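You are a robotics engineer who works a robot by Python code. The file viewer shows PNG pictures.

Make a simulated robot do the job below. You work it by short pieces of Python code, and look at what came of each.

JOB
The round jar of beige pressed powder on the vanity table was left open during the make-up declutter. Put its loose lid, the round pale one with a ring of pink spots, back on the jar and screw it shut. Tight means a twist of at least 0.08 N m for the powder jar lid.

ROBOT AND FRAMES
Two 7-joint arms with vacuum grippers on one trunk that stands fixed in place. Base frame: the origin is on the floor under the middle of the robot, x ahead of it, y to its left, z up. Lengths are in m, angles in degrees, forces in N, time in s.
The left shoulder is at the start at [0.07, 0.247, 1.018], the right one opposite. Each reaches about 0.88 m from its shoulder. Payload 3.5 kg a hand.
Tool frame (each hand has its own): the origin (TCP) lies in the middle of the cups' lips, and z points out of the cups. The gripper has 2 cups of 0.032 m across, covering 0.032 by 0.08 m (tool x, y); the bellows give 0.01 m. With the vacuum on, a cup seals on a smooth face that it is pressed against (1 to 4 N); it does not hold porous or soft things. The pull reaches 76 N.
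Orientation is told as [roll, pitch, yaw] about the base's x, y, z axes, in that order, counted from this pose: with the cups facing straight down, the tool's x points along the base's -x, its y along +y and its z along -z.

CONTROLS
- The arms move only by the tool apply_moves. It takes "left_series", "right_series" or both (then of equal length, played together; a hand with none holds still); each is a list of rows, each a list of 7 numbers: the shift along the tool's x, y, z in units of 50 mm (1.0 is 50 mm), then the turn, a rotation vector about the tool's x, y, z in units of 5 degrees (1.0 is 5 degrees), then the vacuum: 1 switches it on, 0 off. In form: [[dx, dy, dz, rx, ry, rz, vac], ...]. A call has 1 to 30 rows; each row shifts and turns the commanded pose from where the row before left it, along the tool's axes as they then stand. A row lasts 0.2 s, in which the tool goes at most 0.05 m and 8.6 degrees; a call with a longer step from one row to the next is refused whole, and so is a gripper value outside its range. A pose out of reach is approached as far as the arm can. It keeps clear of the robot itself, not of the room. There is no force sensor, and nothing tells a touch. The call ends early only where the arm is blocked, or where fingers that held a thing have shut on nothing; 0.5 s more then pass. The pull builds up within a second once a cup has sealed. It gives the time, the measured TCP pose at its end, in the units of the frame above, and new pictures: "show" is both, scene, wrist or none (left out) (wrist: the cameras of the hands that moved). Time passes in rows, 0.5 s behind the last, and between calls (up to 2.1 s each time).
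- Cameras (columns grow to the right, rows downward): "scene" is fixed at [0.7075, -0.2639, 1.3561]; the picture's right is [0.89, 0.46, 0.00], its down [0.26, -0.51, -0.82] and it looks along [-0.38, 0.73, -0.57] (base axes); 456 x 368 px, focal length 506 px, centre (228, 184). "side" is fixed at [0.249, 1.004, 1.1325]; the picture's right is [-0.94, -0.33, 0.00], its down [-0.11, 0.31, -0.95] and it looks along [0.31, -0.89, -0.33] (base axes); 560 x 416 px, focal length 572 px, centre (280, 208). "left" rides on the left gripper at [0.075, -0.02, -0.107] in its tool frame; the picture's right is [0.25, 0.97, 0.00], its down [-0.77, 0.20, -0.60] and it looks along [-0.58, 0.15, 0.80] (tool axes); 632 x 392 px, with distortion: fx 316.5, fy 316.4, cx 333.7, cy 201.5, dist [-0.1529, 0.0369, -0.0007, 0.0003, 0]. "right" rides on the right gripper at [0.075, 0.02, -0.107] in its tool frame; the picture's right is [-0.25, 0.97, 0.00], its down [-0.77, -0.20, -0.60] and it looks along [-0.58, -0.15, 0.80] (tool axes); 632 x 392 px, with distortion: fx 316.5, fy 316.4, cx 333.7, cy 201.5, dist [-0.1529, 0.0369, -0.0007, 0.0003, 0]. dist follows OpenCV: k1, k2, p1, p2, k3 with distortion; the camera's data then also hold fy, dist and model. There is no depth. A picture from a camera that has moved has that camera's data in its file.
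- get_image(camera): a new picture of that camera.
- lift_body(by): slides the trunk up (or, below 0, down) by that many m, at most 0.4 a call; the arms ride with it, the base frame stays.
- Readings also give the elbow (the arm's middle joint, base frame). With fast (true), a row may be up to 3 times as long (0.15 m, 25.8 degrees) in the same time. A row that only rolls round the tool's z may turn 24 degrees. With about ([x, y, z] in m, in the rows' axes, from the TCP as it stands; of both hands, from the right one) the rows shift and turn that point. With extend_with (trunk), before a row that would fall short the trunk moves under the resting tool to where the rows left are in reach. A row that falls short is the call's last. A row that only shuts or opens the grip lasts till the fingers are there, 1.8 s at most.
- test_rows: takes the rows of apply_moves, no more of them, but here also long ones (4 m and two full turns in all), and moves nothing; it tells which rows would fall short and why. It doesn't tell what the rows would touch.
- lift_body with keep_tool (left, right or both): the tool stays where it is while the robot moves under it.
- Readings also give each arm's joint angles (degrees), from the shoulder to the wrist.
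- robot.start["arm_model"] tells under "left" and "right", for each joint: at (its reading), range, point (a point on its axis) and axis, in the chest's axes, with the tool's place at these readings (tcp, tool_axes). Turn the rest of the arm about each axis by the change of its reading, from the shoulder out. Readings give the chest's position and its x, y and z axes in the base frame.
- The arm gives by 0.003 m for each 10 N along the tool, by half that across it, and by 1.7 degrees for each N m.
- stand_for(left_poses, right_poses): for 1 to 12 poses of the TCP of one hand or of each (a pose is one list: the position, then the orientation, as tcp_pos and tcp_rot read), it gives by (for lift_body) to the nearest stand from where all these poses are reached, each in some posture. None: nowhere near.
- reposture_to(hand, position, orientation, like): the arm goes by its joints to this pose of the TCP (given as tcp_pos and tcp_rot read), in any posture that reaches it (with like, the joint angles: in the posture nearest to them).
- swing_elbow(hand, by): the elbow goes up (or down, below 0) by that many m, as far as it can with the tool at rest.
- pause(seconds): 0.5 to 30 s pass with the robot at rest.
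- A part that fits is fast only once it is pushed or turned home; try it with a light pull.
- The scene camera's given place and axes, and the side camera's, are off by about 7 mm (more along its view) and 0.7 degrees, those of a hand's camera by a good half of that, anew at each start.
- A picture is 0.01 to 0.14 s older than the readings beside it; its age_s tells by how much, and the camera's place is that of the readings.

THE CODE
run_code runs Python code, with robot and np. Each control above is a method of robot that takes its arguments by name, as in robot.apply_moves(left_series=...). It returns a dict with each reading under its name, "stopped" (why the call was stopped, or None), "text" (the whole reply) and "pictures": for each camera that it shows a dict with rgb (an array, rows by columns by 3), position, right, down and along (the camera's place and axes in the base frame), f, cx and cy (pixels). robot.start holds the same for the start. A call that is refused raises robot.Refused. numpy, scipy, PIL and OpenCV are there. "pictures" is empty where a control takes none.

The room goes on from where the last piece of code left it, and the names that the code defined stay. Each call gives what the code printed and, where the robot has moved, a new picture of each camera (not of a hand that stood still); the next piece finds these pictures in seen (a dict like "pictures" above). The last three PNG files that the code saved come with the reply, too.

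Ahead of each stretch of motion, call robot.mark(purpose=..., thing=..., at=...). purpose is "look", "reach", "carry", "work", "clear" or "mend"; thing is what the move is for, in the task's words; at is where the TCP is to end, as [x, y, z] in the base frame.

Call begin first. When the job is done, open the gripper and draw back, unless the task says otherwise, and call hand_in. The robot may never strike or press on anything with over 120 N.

Request:
begin()

```text
The code runs in /workdir/runs/start0.
time: 0.0
left_tcp_pos: [0.3767, 0.5065, 0.9987]
left_tcp_rot: [0.0, 0.0, 0.1]
left_joint angles: [148.5, -4.8, -69.6, 110.0, -52.3, -49.3, -21.6]
left_elbow: [0.2687, 0.246, 1.3198]
right_tcp_pos: [0.457, 0.0207, 1.0493]
right_tcp_rot: [0.0, 0.0, 0.0]
right_joint angles: [146.9, -2.1, 63.6, 86.4, 65.4, -58.5, -2.2]
right_elbow: [0.2756, -0.2057, 1.3078]
trunk travel left (down, up): [-0.514, 0.326]
chest position: [-0.0011, -0.0001, 1.0179]
chest axes: [[1.0, 0.0, -0.0001], [0.0, 1.0, -0.0001], [0.0001, 0.0001, 1.0]]
at 0 s; pictures: scene, right, left, side
```

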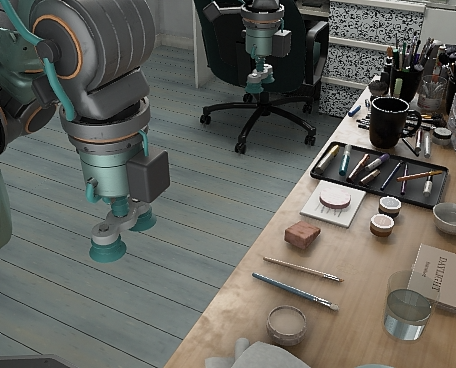

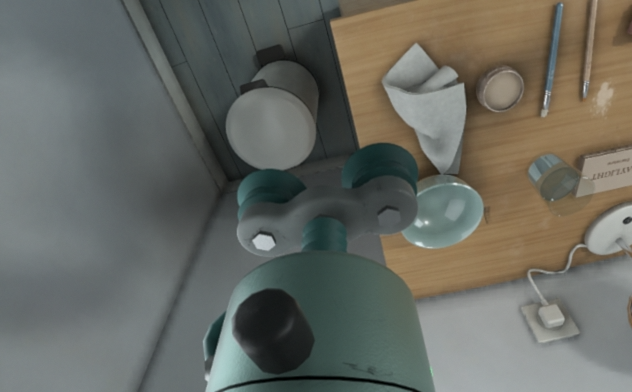

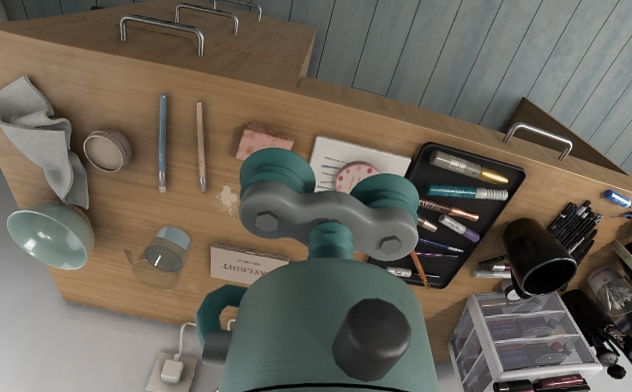

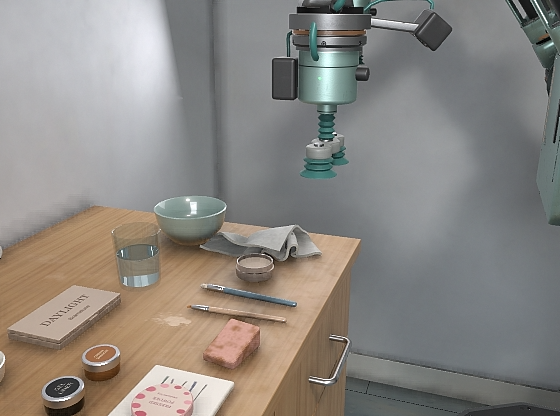

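```python
import numpy as np, cv2
from PIL import Image
S=robot.start
print(S.keys())
print(S['text'])
print(S['arm_model'])
P=S['pictures']
for k,v in P.items():
    print(k,{a:(b if a!='rgb' else b.shape) for a,b in v.items()})
def crop(p,box,sc,name):
    im=Image.fromarray(p['rgb']).crop(box)
    im=im.resize((im.width*sc,im.height*sc),Image.BICUBIC); im.save(name)
crop(P['scene'],(228,130,456,368),5,'a.png')
crop(P['side'],(0,180,380,416),4,'b.png')
crop(P['left'],(0,40,470,330),3,'c.png')
```

```text
dict_keys(['stopped', 'text', 'time', 'left_tcp_pos', 'left_tcp_rot', 'left_joint angles', 'left_elbow', 'right_tcp_pos', 'right_tcp_rot', 'right_joint angles', 'right_elbow', 'trunk travel left (down, up)', 'chest position', 'chest axes', 'pictures', 'arm_model'])
time: 0.0
left_tcp_pos: [0.3767, 0.5065, 0.9987]
left_tcp_rot: [0.0, 0.0, 0.1]
left_joint angles: [148.5, -4.8, -69.6, 110.0, -52.3, -49.3, -21.6]
left_elbow: [0.2687, 0.246, 1.3198]
right_tcp_pos: [0.457, 0.0207, 1.0493]
right_tcp_rot: [0.0, 0.0, 0.0]
right_joint angles: [146.9, -2.1, 63.6, 86.4, 65.4, -58.5, -2.2]
right_elbow: [0.2756, -0.2057, 1.3078]
trunk travel left (down, up): [-0.514, 0.326]
chest position: [-0.0011, -0.0001, 1.0179]
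chest axes: [[1.0, 0.0, -0.0001], [0.0, 1.0, -0.0001], [0.0001, 0.0001, 1.0]]
{'left': {'at': [148.46, -4.83, -69.56, 109.99, -52.26, -49.34, -21.62], 'range': [[-66.0, 170.0], [-23.0, 147.0], [-147.0, 147.0], [2.0, 144.0], [-84.0, 84.0], [-115.0, 115.0], [-172.0, 172.0]], 'point': [[0.0699, 0.1741, 0.0001], [0.0699, 0.2466, 0.0001], [0.1257, 0.2375, 0.0911], [0.2666, 0.2455, 0.2999], [0.3213, 0.485, 0.2214], [0.3761, 0.5067, 0.1708], [0.3761, 0.5067, 0.1158]], 'axis': [[0.0, -1.0, -0.0001], [-0.8523, -0.0001, 0.523], [-0.5212, 0.0843, -0.8493], [-0.7833, 0.348, 0.5152], [0.6056, 0.24, 0.7587], [0.3685, -0.9296, -0.0001], [-0.0002, -0.0002, 1.0]], 'slides': [False, False, False, False, False, False, False], 'tcp': [0.3762, 0.5068, -0.0192], 'tool_axes': [[-1.0, 0.0, -0.0002], [0.0, 1.0, 0.0002], [0.0002, 0.0002, -1.0]]}, 'right': {'at': [146.9, -2.06, 63.59, 86.38, 65.42, -58.51, -2.16], 'range': [[-66.0, 170.0], [-23.0, 147.0], [-147.0, 147.0], [2.0, 144.0], [-84.0, 84.0], [-115.0, 115.0], [-172.0, 172.0]], 'point': [[0.0699, -0.1743, 0.0001], [0.0699, -0.2469, 0.0], [0.1283, -0.243, 0.0898], [0.2758, -0.2062, 0.2908], [0.3916, 0.0225, 0.2619], [0.4578, 0.02, 0.2213], [0.4578, 0.0201, 0.1663]], 'axis': [[0.0, -1.0, -0.0001], [0.8378, 0.0001, -0.5459], [0.5456, 0.0359, 0.8373], [-0.7591, 0.4445, 0.4756], [-0.5221, 0.0207, -0.8527], [-0.0378, -0.9993, -0.0011], [0.0, 0.0011, -1.0]], 'slides': [False, False, False, False, False, False, False], 'tcp': [0.4578, 0.0202, 0.0313], 'tool_axes': [[-1.0, 0.0001, 0.0], [0.0001, 1.0, 0.0011], [0.0, 0.0011, -1.0]]}}
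scene {'position': array([ 0.7075, -0.2639,  1.3561]), 'right': array([0.8881, 0.4597, 0.    ]), 'down': array([ 0.2632, -0.5084, -0.8199]), 'along': array([-0.3769,  0.7282, -0.5725]), 'f': 505.5, 'cx': 228.0, 'cy': 184.0, 'age_s': 0.087, 'rgb': (368, 456, 3)}
right {'position': array([0.3838, 0.0397, 1.1556]), 'right': array([2.529e-01, 9.675e-01, 5.000e-04]), 'down': array([ 0.7711, -0.202 ,  0.6038]), 'along': array([ 0.5843, -0.1523, -0.7972]), 'f': 316.5, 'cx': 333.7, 'cy': 201.5, 'fy': 316.4, 'dist': array([-0.1529,  0.0369, -0.0007,  0.0003,  0.    ]), 'model': 'radial', 'age_s': 0.112, 'rgb': (392, 632, 3)}
left {'position': array([0.3023, 0.4881, 1.1063]), 'right': array([-0.2529,  0.9675,  0.0013]), 'down': array([0.7711, 0.2008, 0.6042]), 'along': array([ 0.5843,  0.1537, -0.7968]), 'f': 316.5, 'cx': 333.7, 'cy': 201.5, 'fy': 316.4, 'dist': array([-0.1529,  0.0369, -0.0007,  0.0003,  0.    ]), 'model': 'radial', 'age_s': 0.107, 'rgb': (392, 632, 3)}
side {'position': array([0.249 , 1.004 , 1.1325]), 'right': array([-0.9442, -0.3293,  0.    ]), 'down': array([-0.1072,  0.3075, -0.9455]), 'along': array([ 0.3114, -0.8928, -0.3257]), 'f': 571.5, 'cx': 280.0, 'cy': 208.0, 'age_s': 0.106, 'rgb': (416, 560, 3)}
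at 0 s; pictures: a.png, b.png, c.png
```

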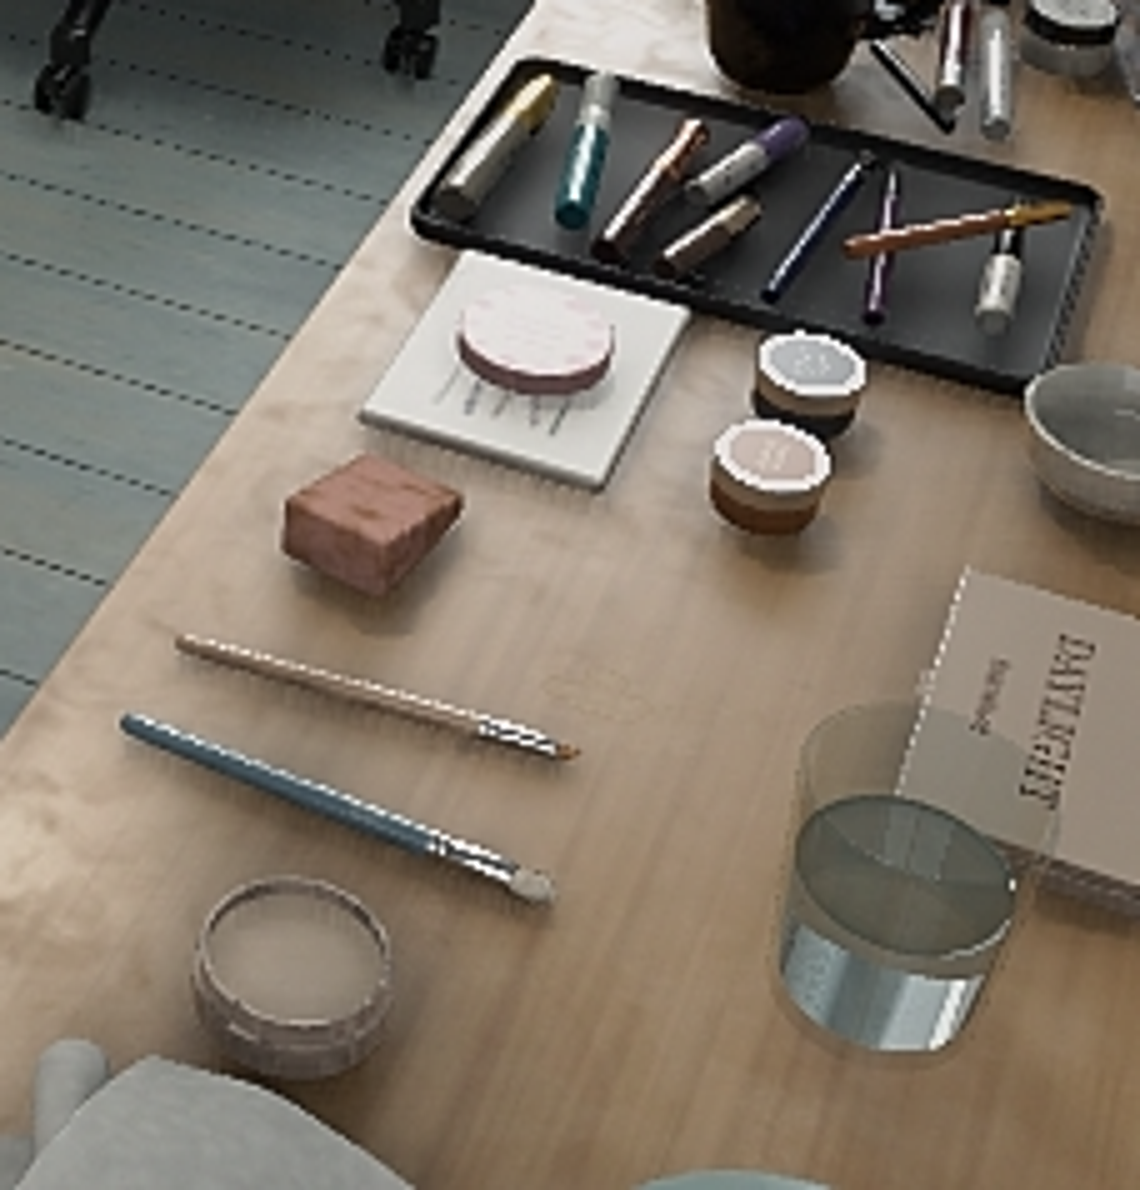

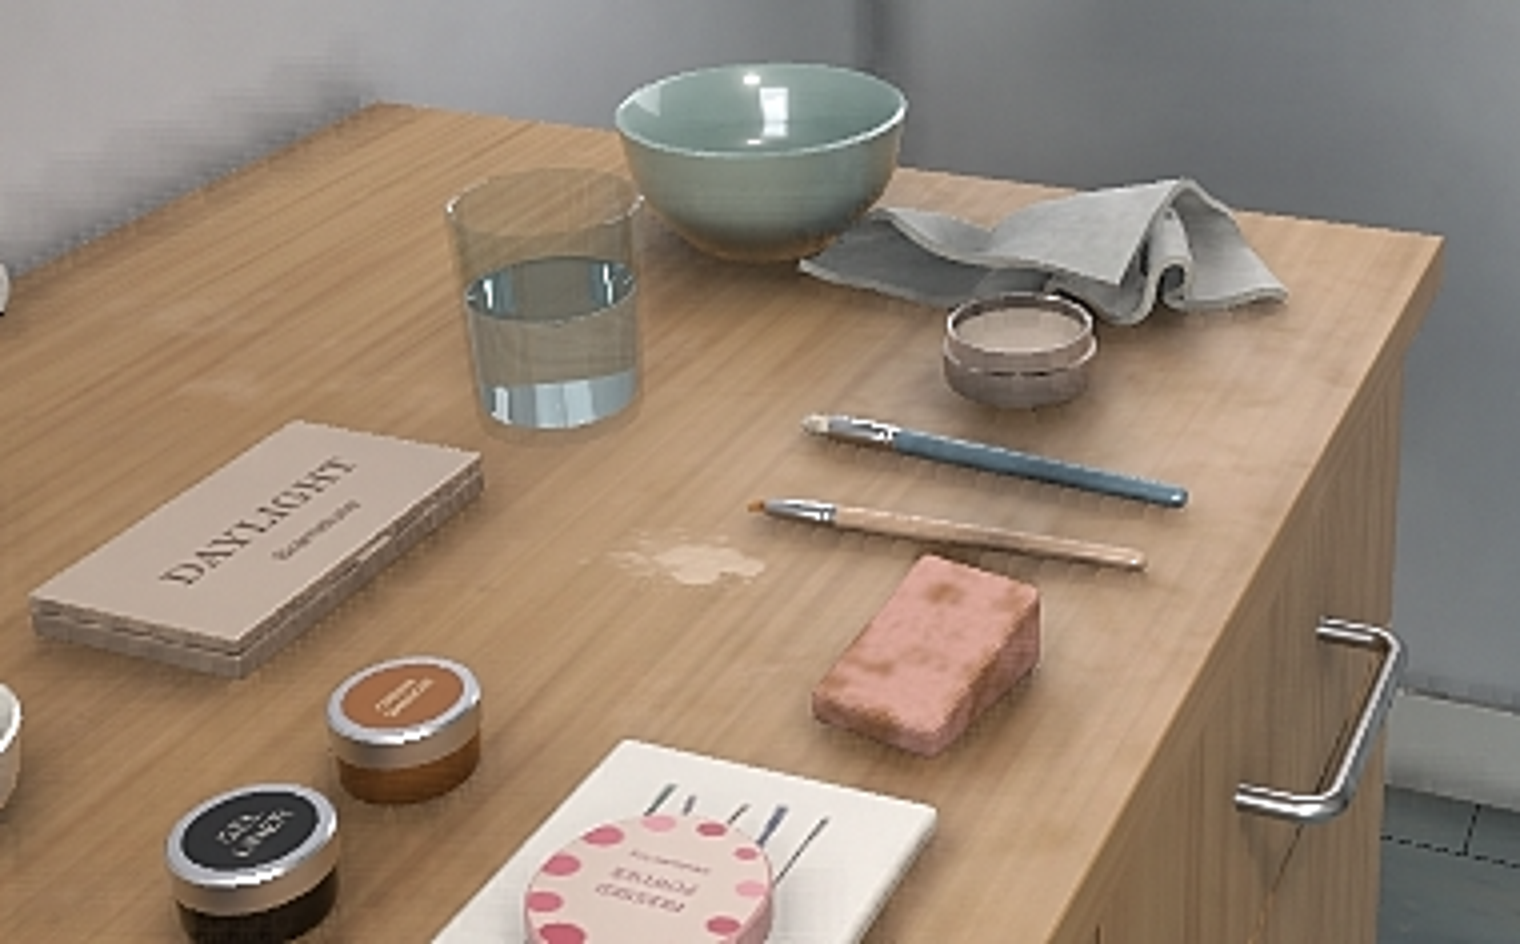

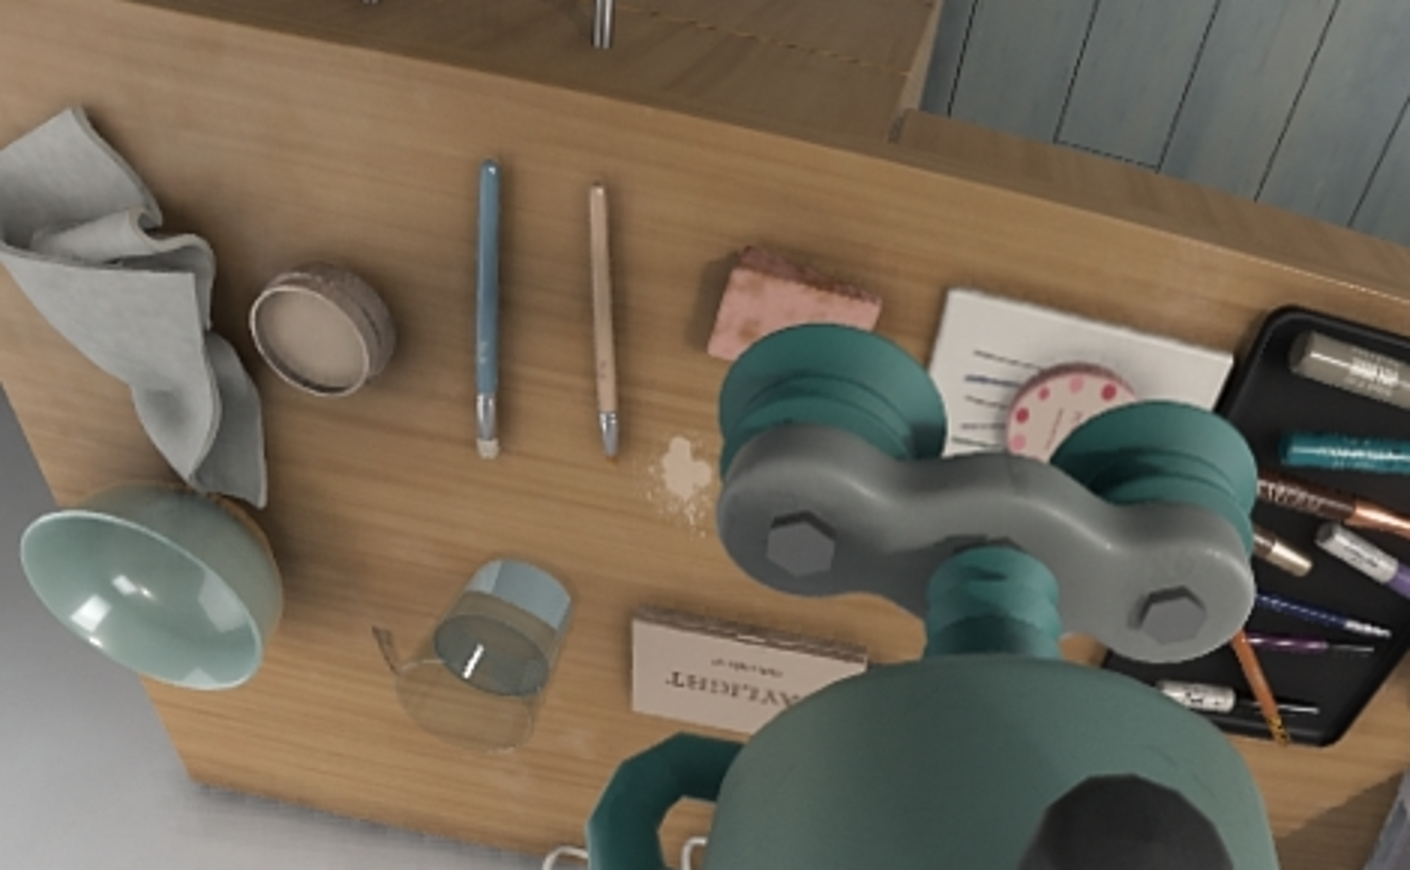

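```python
from scipy.optimize import least_squares
from scipy.spatial.transform import Rotation as Rot
def ray(p,u,v):
    if 'dist' in p:
        K=np.array([[p['f'],0,p['cx']],[0,p.get('fy',p['f']),p['cy']],[0,0,1.]])
        xy=cv2.undistortPointsIter(np.array([[[u,v]]],float),K,np.array(p['dist'],float),None,None,(3,100,1e-10))[0,0]
    else: xy=np.array([(u-p['cx'])/p['f'],(v-p['cy'])/p['f']])
    d=xy[0]*p['right']+xy[1]*p['down']+p['along']
    return np.array(p['position']),d/np.linalg.norm(d)
def proj(p,X):
    X=np.atleast_2d(X)-p['position']
    z=X@p['along']; x=X@p['right']/z; y=X@p['down']/z
    if 'dist' in p:
        k1,k2,p1,p2,k3=p['dist']; r2=x*x+y*y; s=1+k1*r2+k2*r2**2+k3*r2**3
        x,y=x*s+2*p1*x*y+p2*(r2+2*x*x), y*s+p1*(r2+2*y*y)+2*p2*x*y
    return np.c_[p['cx']+p['f']*x,p['cy']+p.get('fy',p['f'])*y]
def tri(obs):
    A=np.zeros((3,3));b=np.zeros(3);R=[]
    for p,u,v in obs:
        o,d=ray(p,u,v);M=np.eye(3)-np.outer(d,d);A+=M;b+=M@o;R.append((o,M))
    X=np.linalg.solve(A,b)
    return X,[round(float(np.linalg.norm(M@(X-o))),4) for o,M in R]
def onz(p,u,v,z):
    o,d=ray(p,u,v);return o+d*(z-o[2])/d[2]
np.set_printoptions(precision=4,suppress=True)
print('jar rim',tri([(P['scene'],228+295/5,130+951/5),(P['side'],1020/4,180+322/4),(P['left'],310/3,40+339/3),(P['right'],503,90)]))
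print('lid',tri([(P['scene'],228+537/5,130+330/5),(P['side'],648/4,180+890/4),(P['left'],1075/3,40+432/3)]))
print('pad corner',tri([(P['scene'],228+362/5,130+410/5),(P['side'],936/4,180+806/4),(P['left'],950/3,40+290/3)]))
print('table corner',tri([(P['side'],1443/4,180+237/4),(P['right'],330,20)]))
print('brush end',tri([(P['scene'],228+122/5,130+720/5),(P['side'],1188/4,180+496/4),(P['left'],490/3,40+160/3),(P['right'],560,3)]))
def mont(items,name):
    ims=[]
    for p,c,h,sc in items:
        im=Image.fromarray(p['rgb']).crop((c[0]-h,c[1]-h,c[0]+h,c[1]+h)); ims.append(im.resize((2*h*sc,2*h*sc),Image.BICUBIC))
    W=sum(i.width for i in ims);H=max(i.height for i in ims);o=Image.new('RGB',(W,H));x=0
    for i in ims:o.paste(i,(x,0));x+=i.width
    o.save(name)
mont([(P['scene'],(286,325),32,12),(P['side'],(255,267),32,12)],'a.png')
mont([(P['left'],(107,150),32,12),(P['right'],(500,89),32,12)],'b.png')
mont([(P['scene'],(335,198),32,8),(P['side'],(162,400),40,7),(P['left'],(358,180),32,8)],'c.png')
```

```text
jar rim (array([0.5582, 0.2286, 0.7535]), [0.0051, 0.0044, 0.0046, 0.0025])
lid (array([0.524 , 0.5785, 0.7489]), [0.0062, 0.0027, 0.0039])
pad corner (array([0.4751, 0.5084, 0.7381]), [0.0055, 0.0021, 0.0042])
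table corner (array([0.4289, 0.0246, 0.7317]), [0.0028, 0.0028])
brush end (array([0.4641, 0.3098, 0.7349]), [0.0057, 0.0026, 0.0051, 0.0016])
at 0 s; pictures: a.png, b.png, c.png
```

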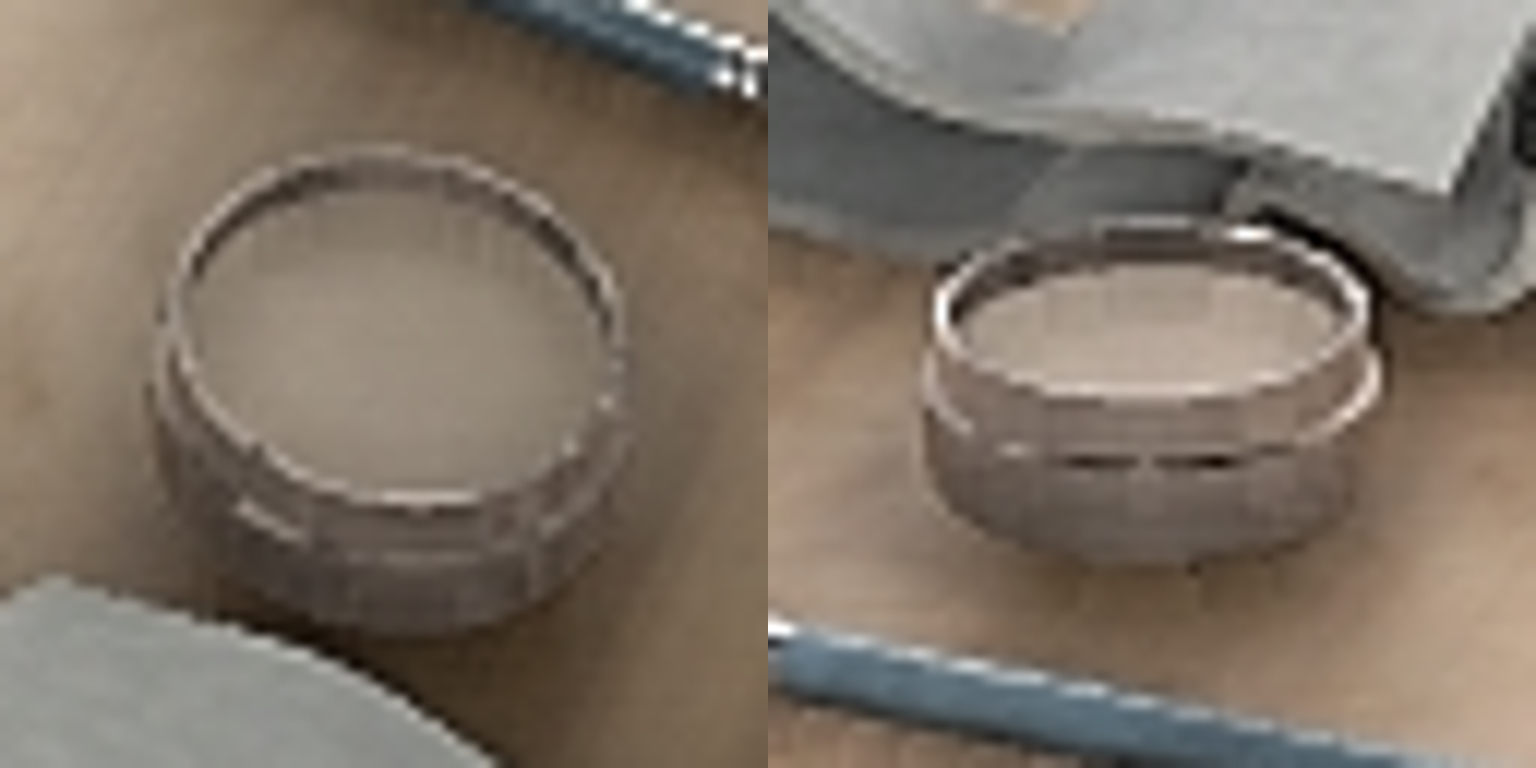

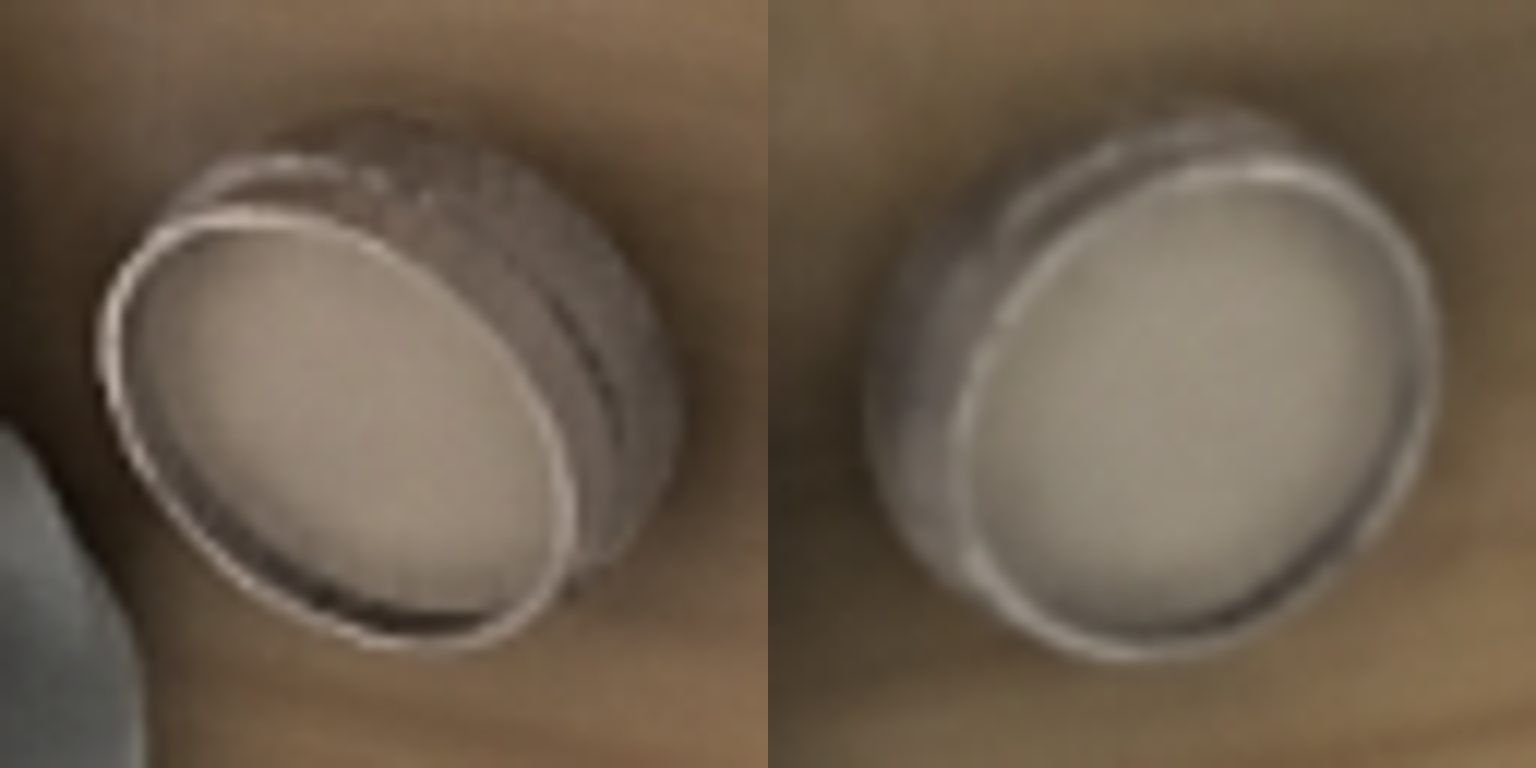

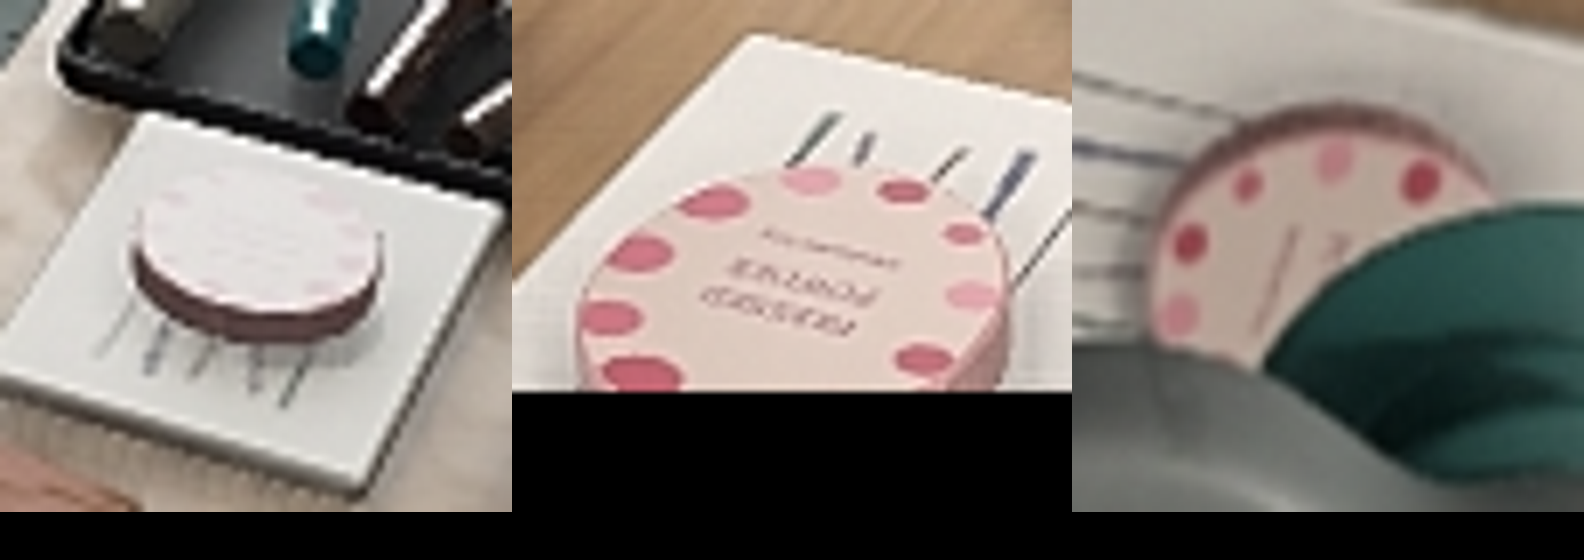

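```python
R0=np.diag([-1.,1,-1])
def Rtool(rpy): return Rot.from_euler('xyz',rpy,degrees=True).as_matrix()@R0
def circ(c,r,R=np.eye(3),n=180):
    t=np.linspace(0,2*np.pi,n,endpoint=False);return np.array(c)+r*(np.outer(np.cos(t),R[:,0])+np.outer(np.sin(t),R[:,1]))
def overlay(p,curves,box,sc,name=None):
    im=np.array(Image.fromarray(p['rgb']).crop(box).resize(((box[2]-box[0])*sc,(box[3]-box[1])*sc),Image.BICUBIC))
    cols=[(255,0,0),(0,255,0),(0,80,255),(255,255,0),(255,0,255),(0,255,255)]
    for i,C in enumerate(curves):
        for u,v in proj(p,C): cv2.circle(im,(int(round((u-box[0])*sc-.5)),int(round((v-box[1])*sc-.5))),1,cols[i%6],-1)
    if name: Image.fromarray(im).save(name)
    return im
def cups(pos,rot):
    R=Rtool(rot);return [circ(np.array(pos)+s*0.024*R[:,1],0.016,R) for s in(-1,1)]
print(S['left_tcp_pos'],S['left_tcp_rot'],S['left_joint angles'])
overlay(P['left'],cups(S['left_tcp_pos'],S['left_tcp_rot']),(220,130,440,280),6,'a.png')
i1=overlay(P['scene'],cups(S['right_tcp_pos'],S['right_tcp_rot']),(75,185,175,275),6)
i2=overlay(P['side'],cups(S['right_tcp_pos'],S['right_tcp_rot']),(280,100,370,190),6)
i3=overlay(P['scene'],cups(S['left_tcp_pos'],S['left_tcp_rot']),(235,50,285,104),10)
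Image.fromarray(np.hstack([i1,i2,i3])).save('b.png')
overlay(P['right'],cups(S['right_tcp_pos'],S['right_tcp_rot']),(220,130,440,280),6,'c.png')
def rows_to(p0,Ra,poses,vac):
    rows=[];p=np.array(p0,float);R=Ra.copy()
    for q,Q in poses:
        d=R.T@(np.array(q)-p)/0.05; w=Rot.from_matrix(R.T@Q).as_rotvec(degrees=True)/5
        rows.append([*map(float,d),*map(float,w),vac]);p=np.array(q,float);R=Q
    return rows
def tcp_for(c,yaw,off=(0,-0.024,0)):
    R=Rtool([0,0,yaw]);return np.array(c)-R@np.array(off),R
for y1 in (130,145,160,175,190):
    poses=[tcp_for([0.524,0.5785,0.82],80),tcp_for([0.524,0.5785,0.745],80),tcp_for([0.524,0.5785,0.82],80),tcp_for([0.558,0.2286,0.82],y1),tcp_for([0.558,0.2286,0.75],y1)]
    poses+=[tcp_for([0.558,0.2286,0.745],y1-a) for a in range(20,361,20)]
    r=robot.test_rows(left_series=rows_to(S['left_tcp_pos'],Rtool(S['left_tcp_rot']),poses,0))
    print(y1,r['text'])
print(r.keys())
```

```text
[0.3767, 0.5065, 0.9987] [0.0, 0.0, 0.1] [148.5, -4.8, -69.6, 110.0, -52.3, -49.3, -21.6]
130 left hand would fall short: row 22, 23 (row 22: the arm would meet the robot's body; short by 0.008 m and 19.0 degrees; another posture of the arm reaches the last pose; with extend_with the robot looks for a place from which the rows are in reach)
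145 left hand would fall short: row 22, 23 (row 22: the arm would meet the robot's body; short by 0.002 m and 5.0 degrees; another posture of the arm reaches the last pose; with extend_with the robot looks for a place from which the rows are in reach)
160 left hand would fall short: row 23 (row 23: the arm would meet the robot's body; short by 0.004 m and 10.0 degrees; another posture of the arm reaches the last pose; with extend_with the robot looks for a place from which the rows are in reach)
175 every row is in reach
190 every row is in reach
dict_keys(['stopped', 'text', 'every row is in reach', 'pictures'])
at 0 s; pictures: scene, side, a.png, b.png, c.png
```

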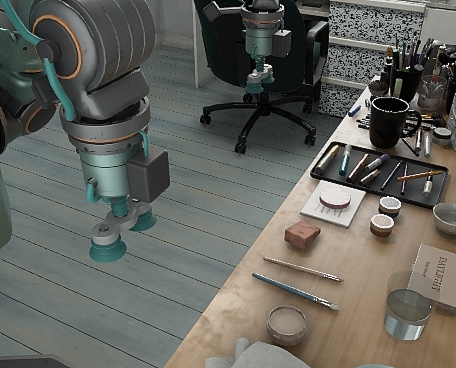

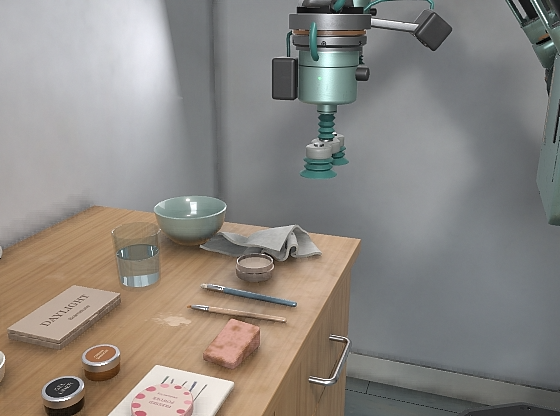

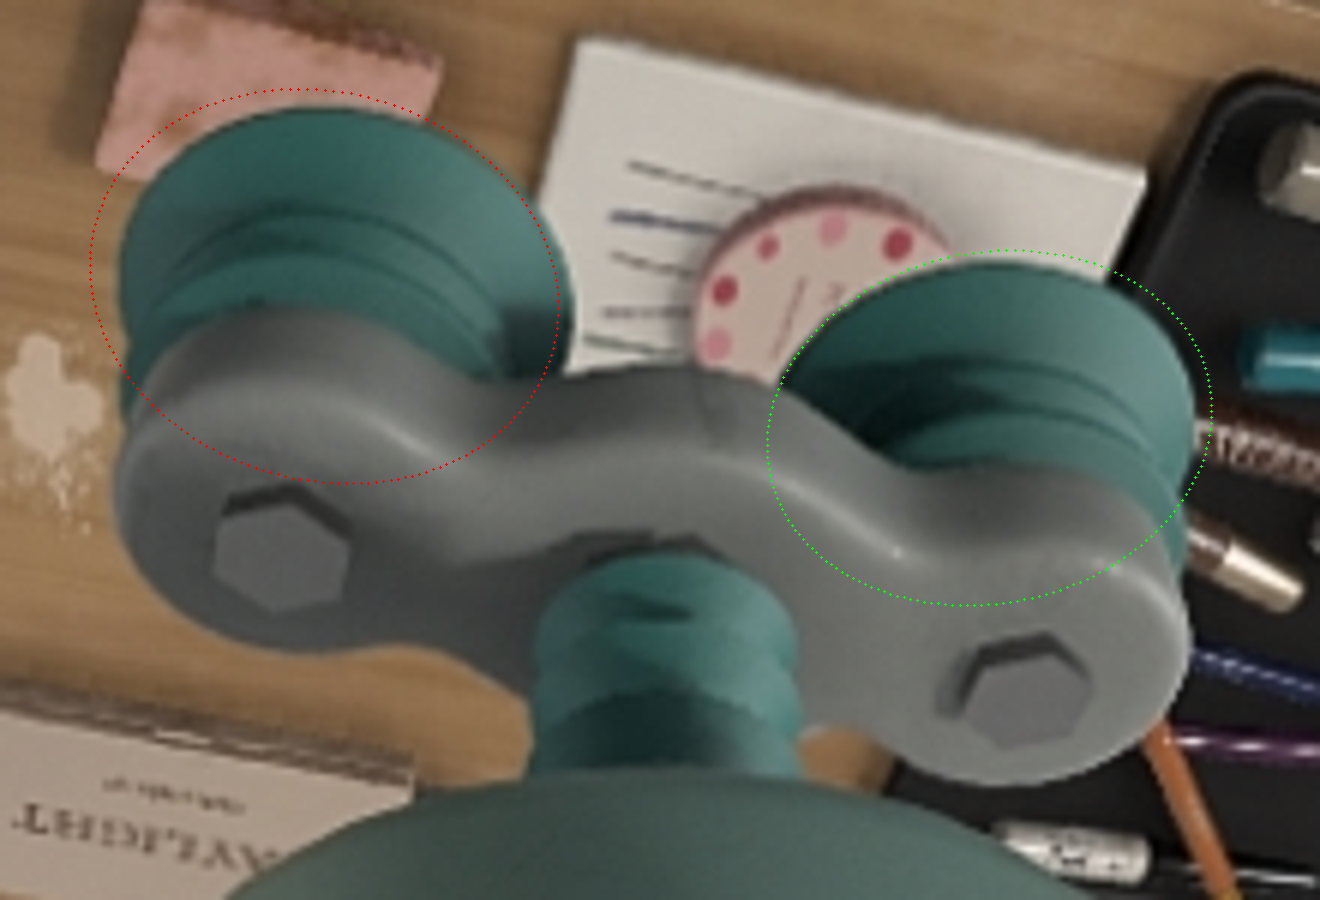

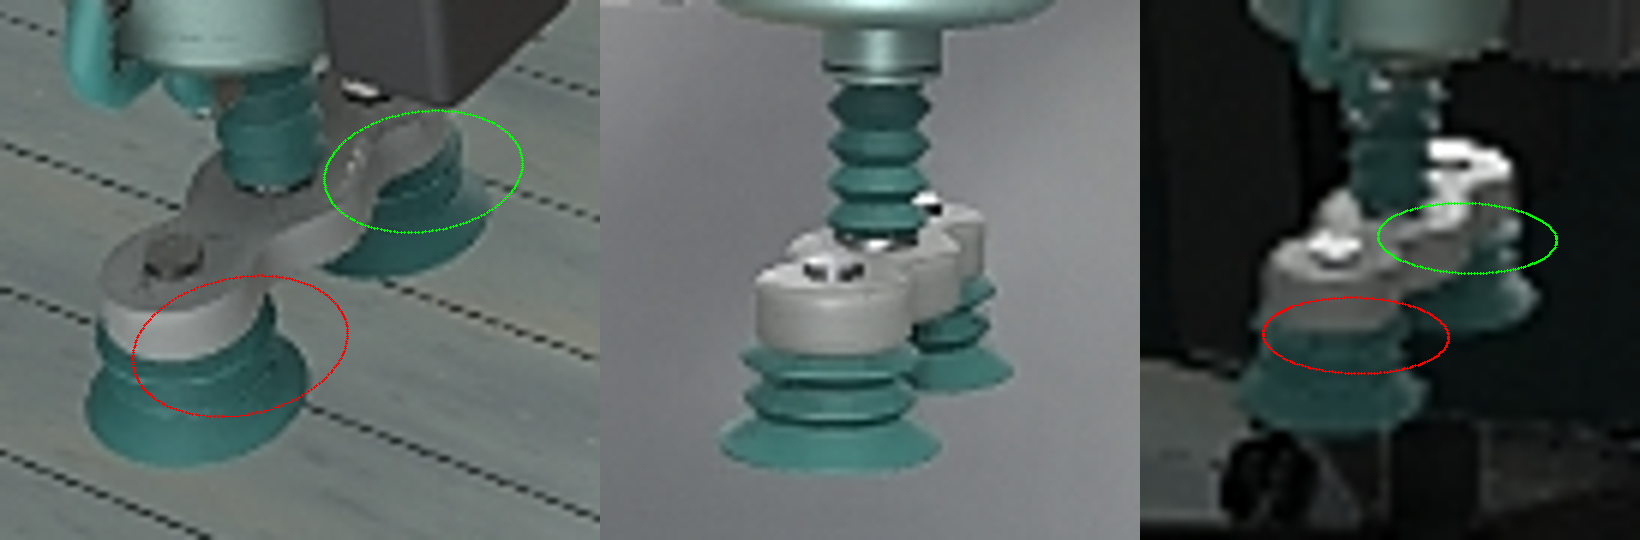

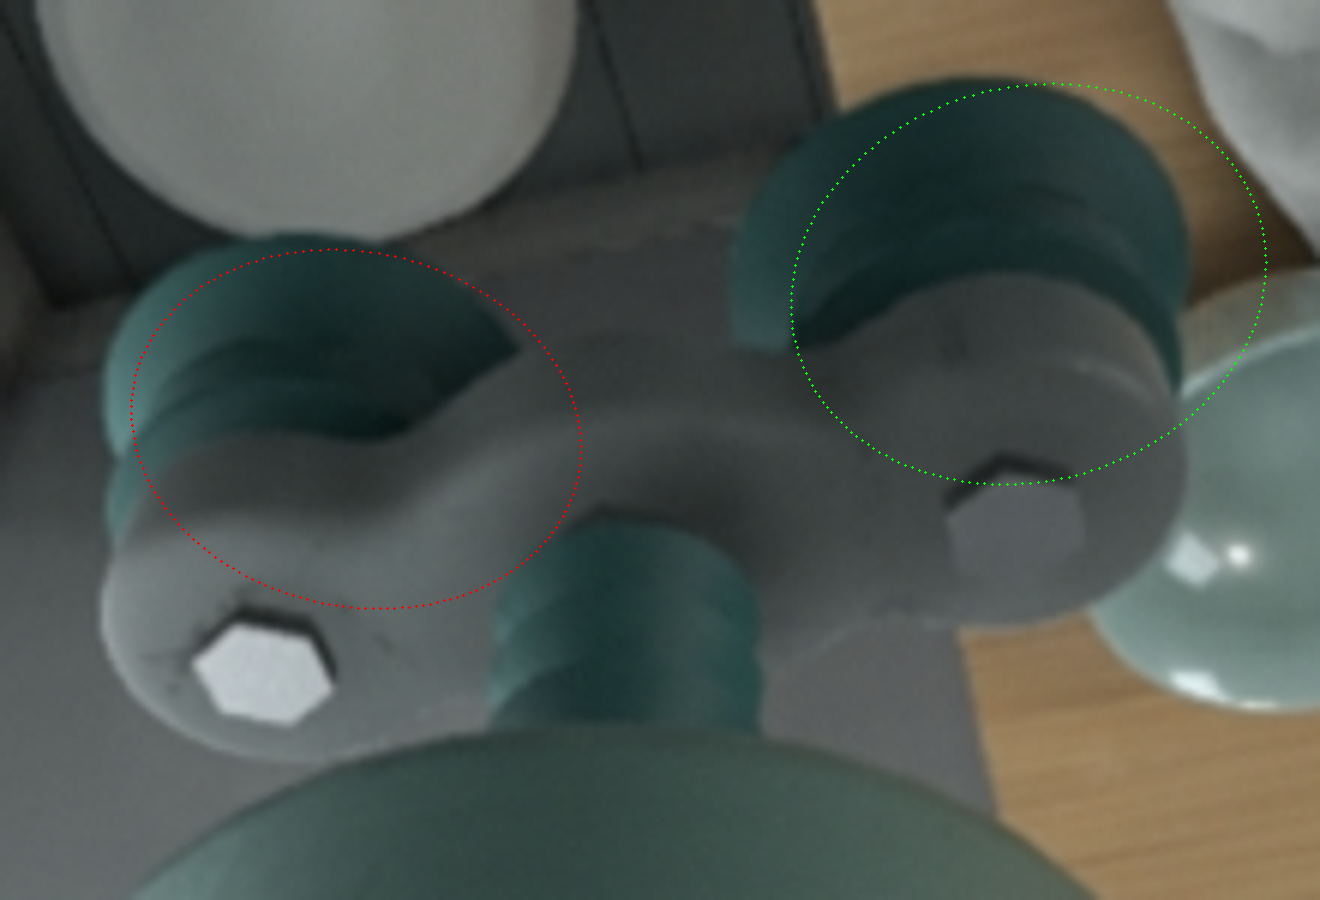

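```python
AM=S['arm_model']
def fk(q,hand='left',chest=np.array(S['chest position'])):
    m=AM[hand];R=np.eye(3);t=np.zeros(3);pts=[]
    for i in range(7):
        p=np.array(m['point'][i]);a=np.array(m['axis'][i]);a=a/np.linalg.norm(a)
        pts.append(R@p+t+chest)
        Ri=Rot.from_rotvec(a*np.radians(q[i]-m['at'][i])).as_matrix()
        t=t+R@(p-Ri@p);R=R@Ri
    return R@np.array(m['tcp'])+t+chest,R@np.array(m['tool_axes']).T,pts
def ik(p,R,q0,j3=None,hand='left'):
    def f(q):
        a,B,_=fk(q,hand)
        return np.r_[(a-p)*1000,Rot.from_matrix(B.T@R).as_rotvec(degrees=True)*5,(q-q0)*0.002,0 if j3 is None else (q[2]-j3)]
    r=least_squares(f,q0);return r.x,np.abs(r.fun[:6]).max()
q0=np.array(S['left_joint angles'])
for c in ([0.524,0.5785,0.745],[0.558,0.2286,0.75]):
  for j3 in (None,-20,-40,-60,-80,-100):
    q,e=ik(np.array(c),R0,q0,j3);print(j3,q.round(1),round(e,2),fk(q)[2][3])
for y1 in (150,175,190,205,220,240):
    poses=[tcp_for([0.524,0.5785,0.82],80),tcp_for([0.524,0.5785,0.745],80),tcp_for([0.524,0.5785,0.82],80),tcp_for([0.558,0.2286,0.82],y1),tcp_for([0.558,0.2286,0.75],y1)]
    r=robot.test_rows(left_series=rows_to(S['left_tcp_pos'],Rtool(S['left_tcp_rot']),poses,0))
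    print(y1,r['text'])
for n,(u,v,z) in dict(glass=(228+930/5,130+790/5,.82),sponge=(228+370/5,130+500/5,.755),tray1=(228+415/5,130+210/5,.745),tray2=(228+1040/5,130+385/5,.745),j1=(228+770/5,130+455/5,.76),j2=(228+810/5,130+365/5,.76),cloth=(228+155/5,130+1060/5,.76)).items(): print(n,onz(P['scene'],u,v,z))
print('glass',tri([(P['scene'],228+930/5,130+790/5),(P['side'],545/4,180+202/4),(P['left'],465/3,40+705/3)]))
print('cloth top',tri([(P['side'],1175/4,180+185/4),(P['left'],195/3,40+272/3),(P['right'],464,83)]))
overlay(P['side'],cups(S['left_tcp_pos'],S['left_tcp_rot']),(280,100,370,190),8,'a.png')
```

```text
None [114.8  18.1 -45.7  76.1 -42.5 -34.2  -9.6] 0.0 [0.3799 0.3786 1.1379]
-20 [125.7  30.7 -20.   80.    0.1 -40.1 -36.2] 0.0 [0.3309 0.438  1.1703]
-40 [117.9  20.4 -40.   77.6 -33.5 -36.6 -15.3] 0.0 [0.3697 0.3898 1.1503]
-60 [106.4  13.8 -60.   71.3 -62.1 -25.7   2.8] 0.0 [0.3998 0.3579 1.0995]
-80 [ 94.7  11.1 -80.   63.9 -82.2  -9.   14.8] 0.0 [0.4127 0.3455 1.0411]
-100 [  84.3   11.8 -100.    56.7  -96.3   10.8   21.5] 0.0 [0.4111 0.3494 0.9895]
None [122.  -23.1 -30.2  96.9 -41.7 -24.2  21.5] 0.0 [0.3669 0.1208 1.1727]
-20 [125.5 -17.  -20.   98.  -29.4 -26.8  15.8] 0.0 [0.3664 0.1523 1.1944]
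-40 [117.8 -27.9 -40.   95.5 -52.  -21.   26.1] 0.0 [0.3675 0.0971 1.1485]
-60 [107.4 -34.6 -60.   92.6 -69.5 -13.4  33.3] 0.0 [0.3687 0.066  1.0957]
-80 [ 95.8 -37.6 -80.   89.5 -83.6  -4.7  38.2] 0.0 [0.3696 0.053  1.0433]
-100 [  84.2  -37.3 -100.    86.3  -96.2    5.    41.2] 0.0 [0.3705 0.0543 0.9927]
150 every row is in reach
175 every row is in reach
190 every row is in reach
205 left hand would fall short: row 4 (row 4: joint 5, 7 at its end (1 is at the shoulder); short by 0.003 m and 1.0 degrees; another posture of the arm reaches the last pose; with extend_with the robot looks for a place from which the rows are in reach)
220 left hand would fall short: row 4, 5 (row 4: joint 5, 7 at its end (1 is at the shoulder); short by 0.033 m and 12.0 degrees; another posture of the arm reaches the last pose; with extend_with the robot looks for a place from which the rows are in reach)
240 left hand would fall short: row 4, 5 (row 4: joint 5, 7 at its end (1 is at the shoulder); short by 0.066 m and 28.0 degrees; another posture of the arm reaches the last pose; with extend_with the robot looks for a place from which the rows are in reach)
glass [0.7104 0.3095 0.82  ]
sponge [0.5004 0.4321 0.755 ]
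tray1 [0.4453 0.6375 0.745 ]
tray2 [0.708  0.6322 0.745 ]
j1 [0.6254 0.5193 0.76  ]
j2 [0.6261 0.5823 0.76  ]
cloth [0.5348 0.1658 0.76  ]
glass (array([0.7141, 0.318 , 0.8176]), [0.0055, 0.0042, 0.0024])
cloth top (array([0.5235, 0.1755, 0.7818]), [0.0195, 0.0237, 0.0109])
at 0 s; pictures: scene, side, a.png
```

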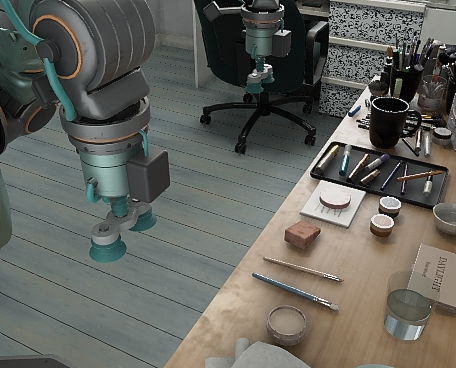

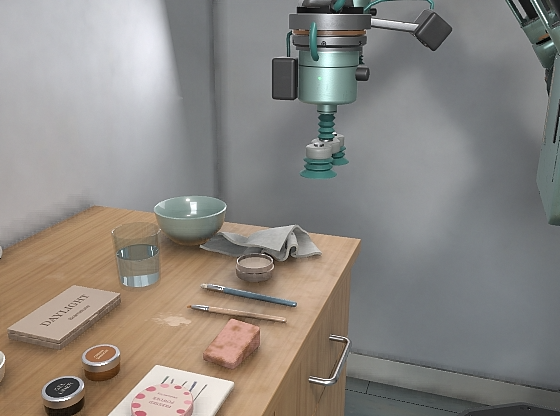

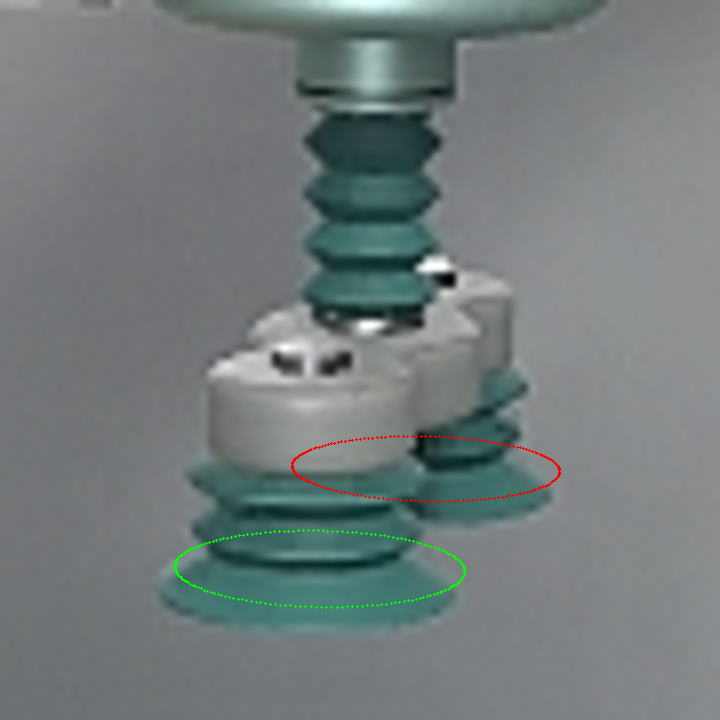

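```python
def gridcrop(p,box,sc,step=10,gain=1.0):
    im=np.array(Image.fromarray(p['rgb']).crop(box).resize(((box[2]-box[0])*sc,(box[3]-box[1])*sc),Image.BICUBIC))
    im=np.clip(im*gain,0,255).astype(np.uint8)
    for u in range((box[0]//step+1)*step,box[2],step):
        x=(u-box[0])*sc;cv2.line(im,(x,0),(x,6),(255,255,0),1);cv2.putText(im,str(u),(x-12,18),0,0.38,(255,255,0),1)
    for v in range((box[1]//step+1)*step,box[3],step):
        y=(v-box[1])*sc;cv2.line(im,(0,y),(6,y),(255,255,0),1);cv2.putText(im,str(v),(8,y+4),0,0.38,(255,255,0),1)
    return im
def sv(ims,name):
    H=max(i.shape[0] for i in ims)
    Image.fromarray(np.hstack([np.pad(i,((0,H-i.shape[0]),(0,0),(0,0))) for i in ims])).save(name)
sv([gridcrop(P['left'],(0,70,140,220),5,gain=1.3),gridcrop(P['right'],(375,35,535,185),5,gain=1.3)],'a.png')
sv([gridcrop(P['side'],(190,210,330,290),10)],'b.png')
sv([gridcrop(P['scene'],(190,295,330,368),10)],'c.png')
```

```text
at 0 s; pictures: a.png, b.png, c.png
```

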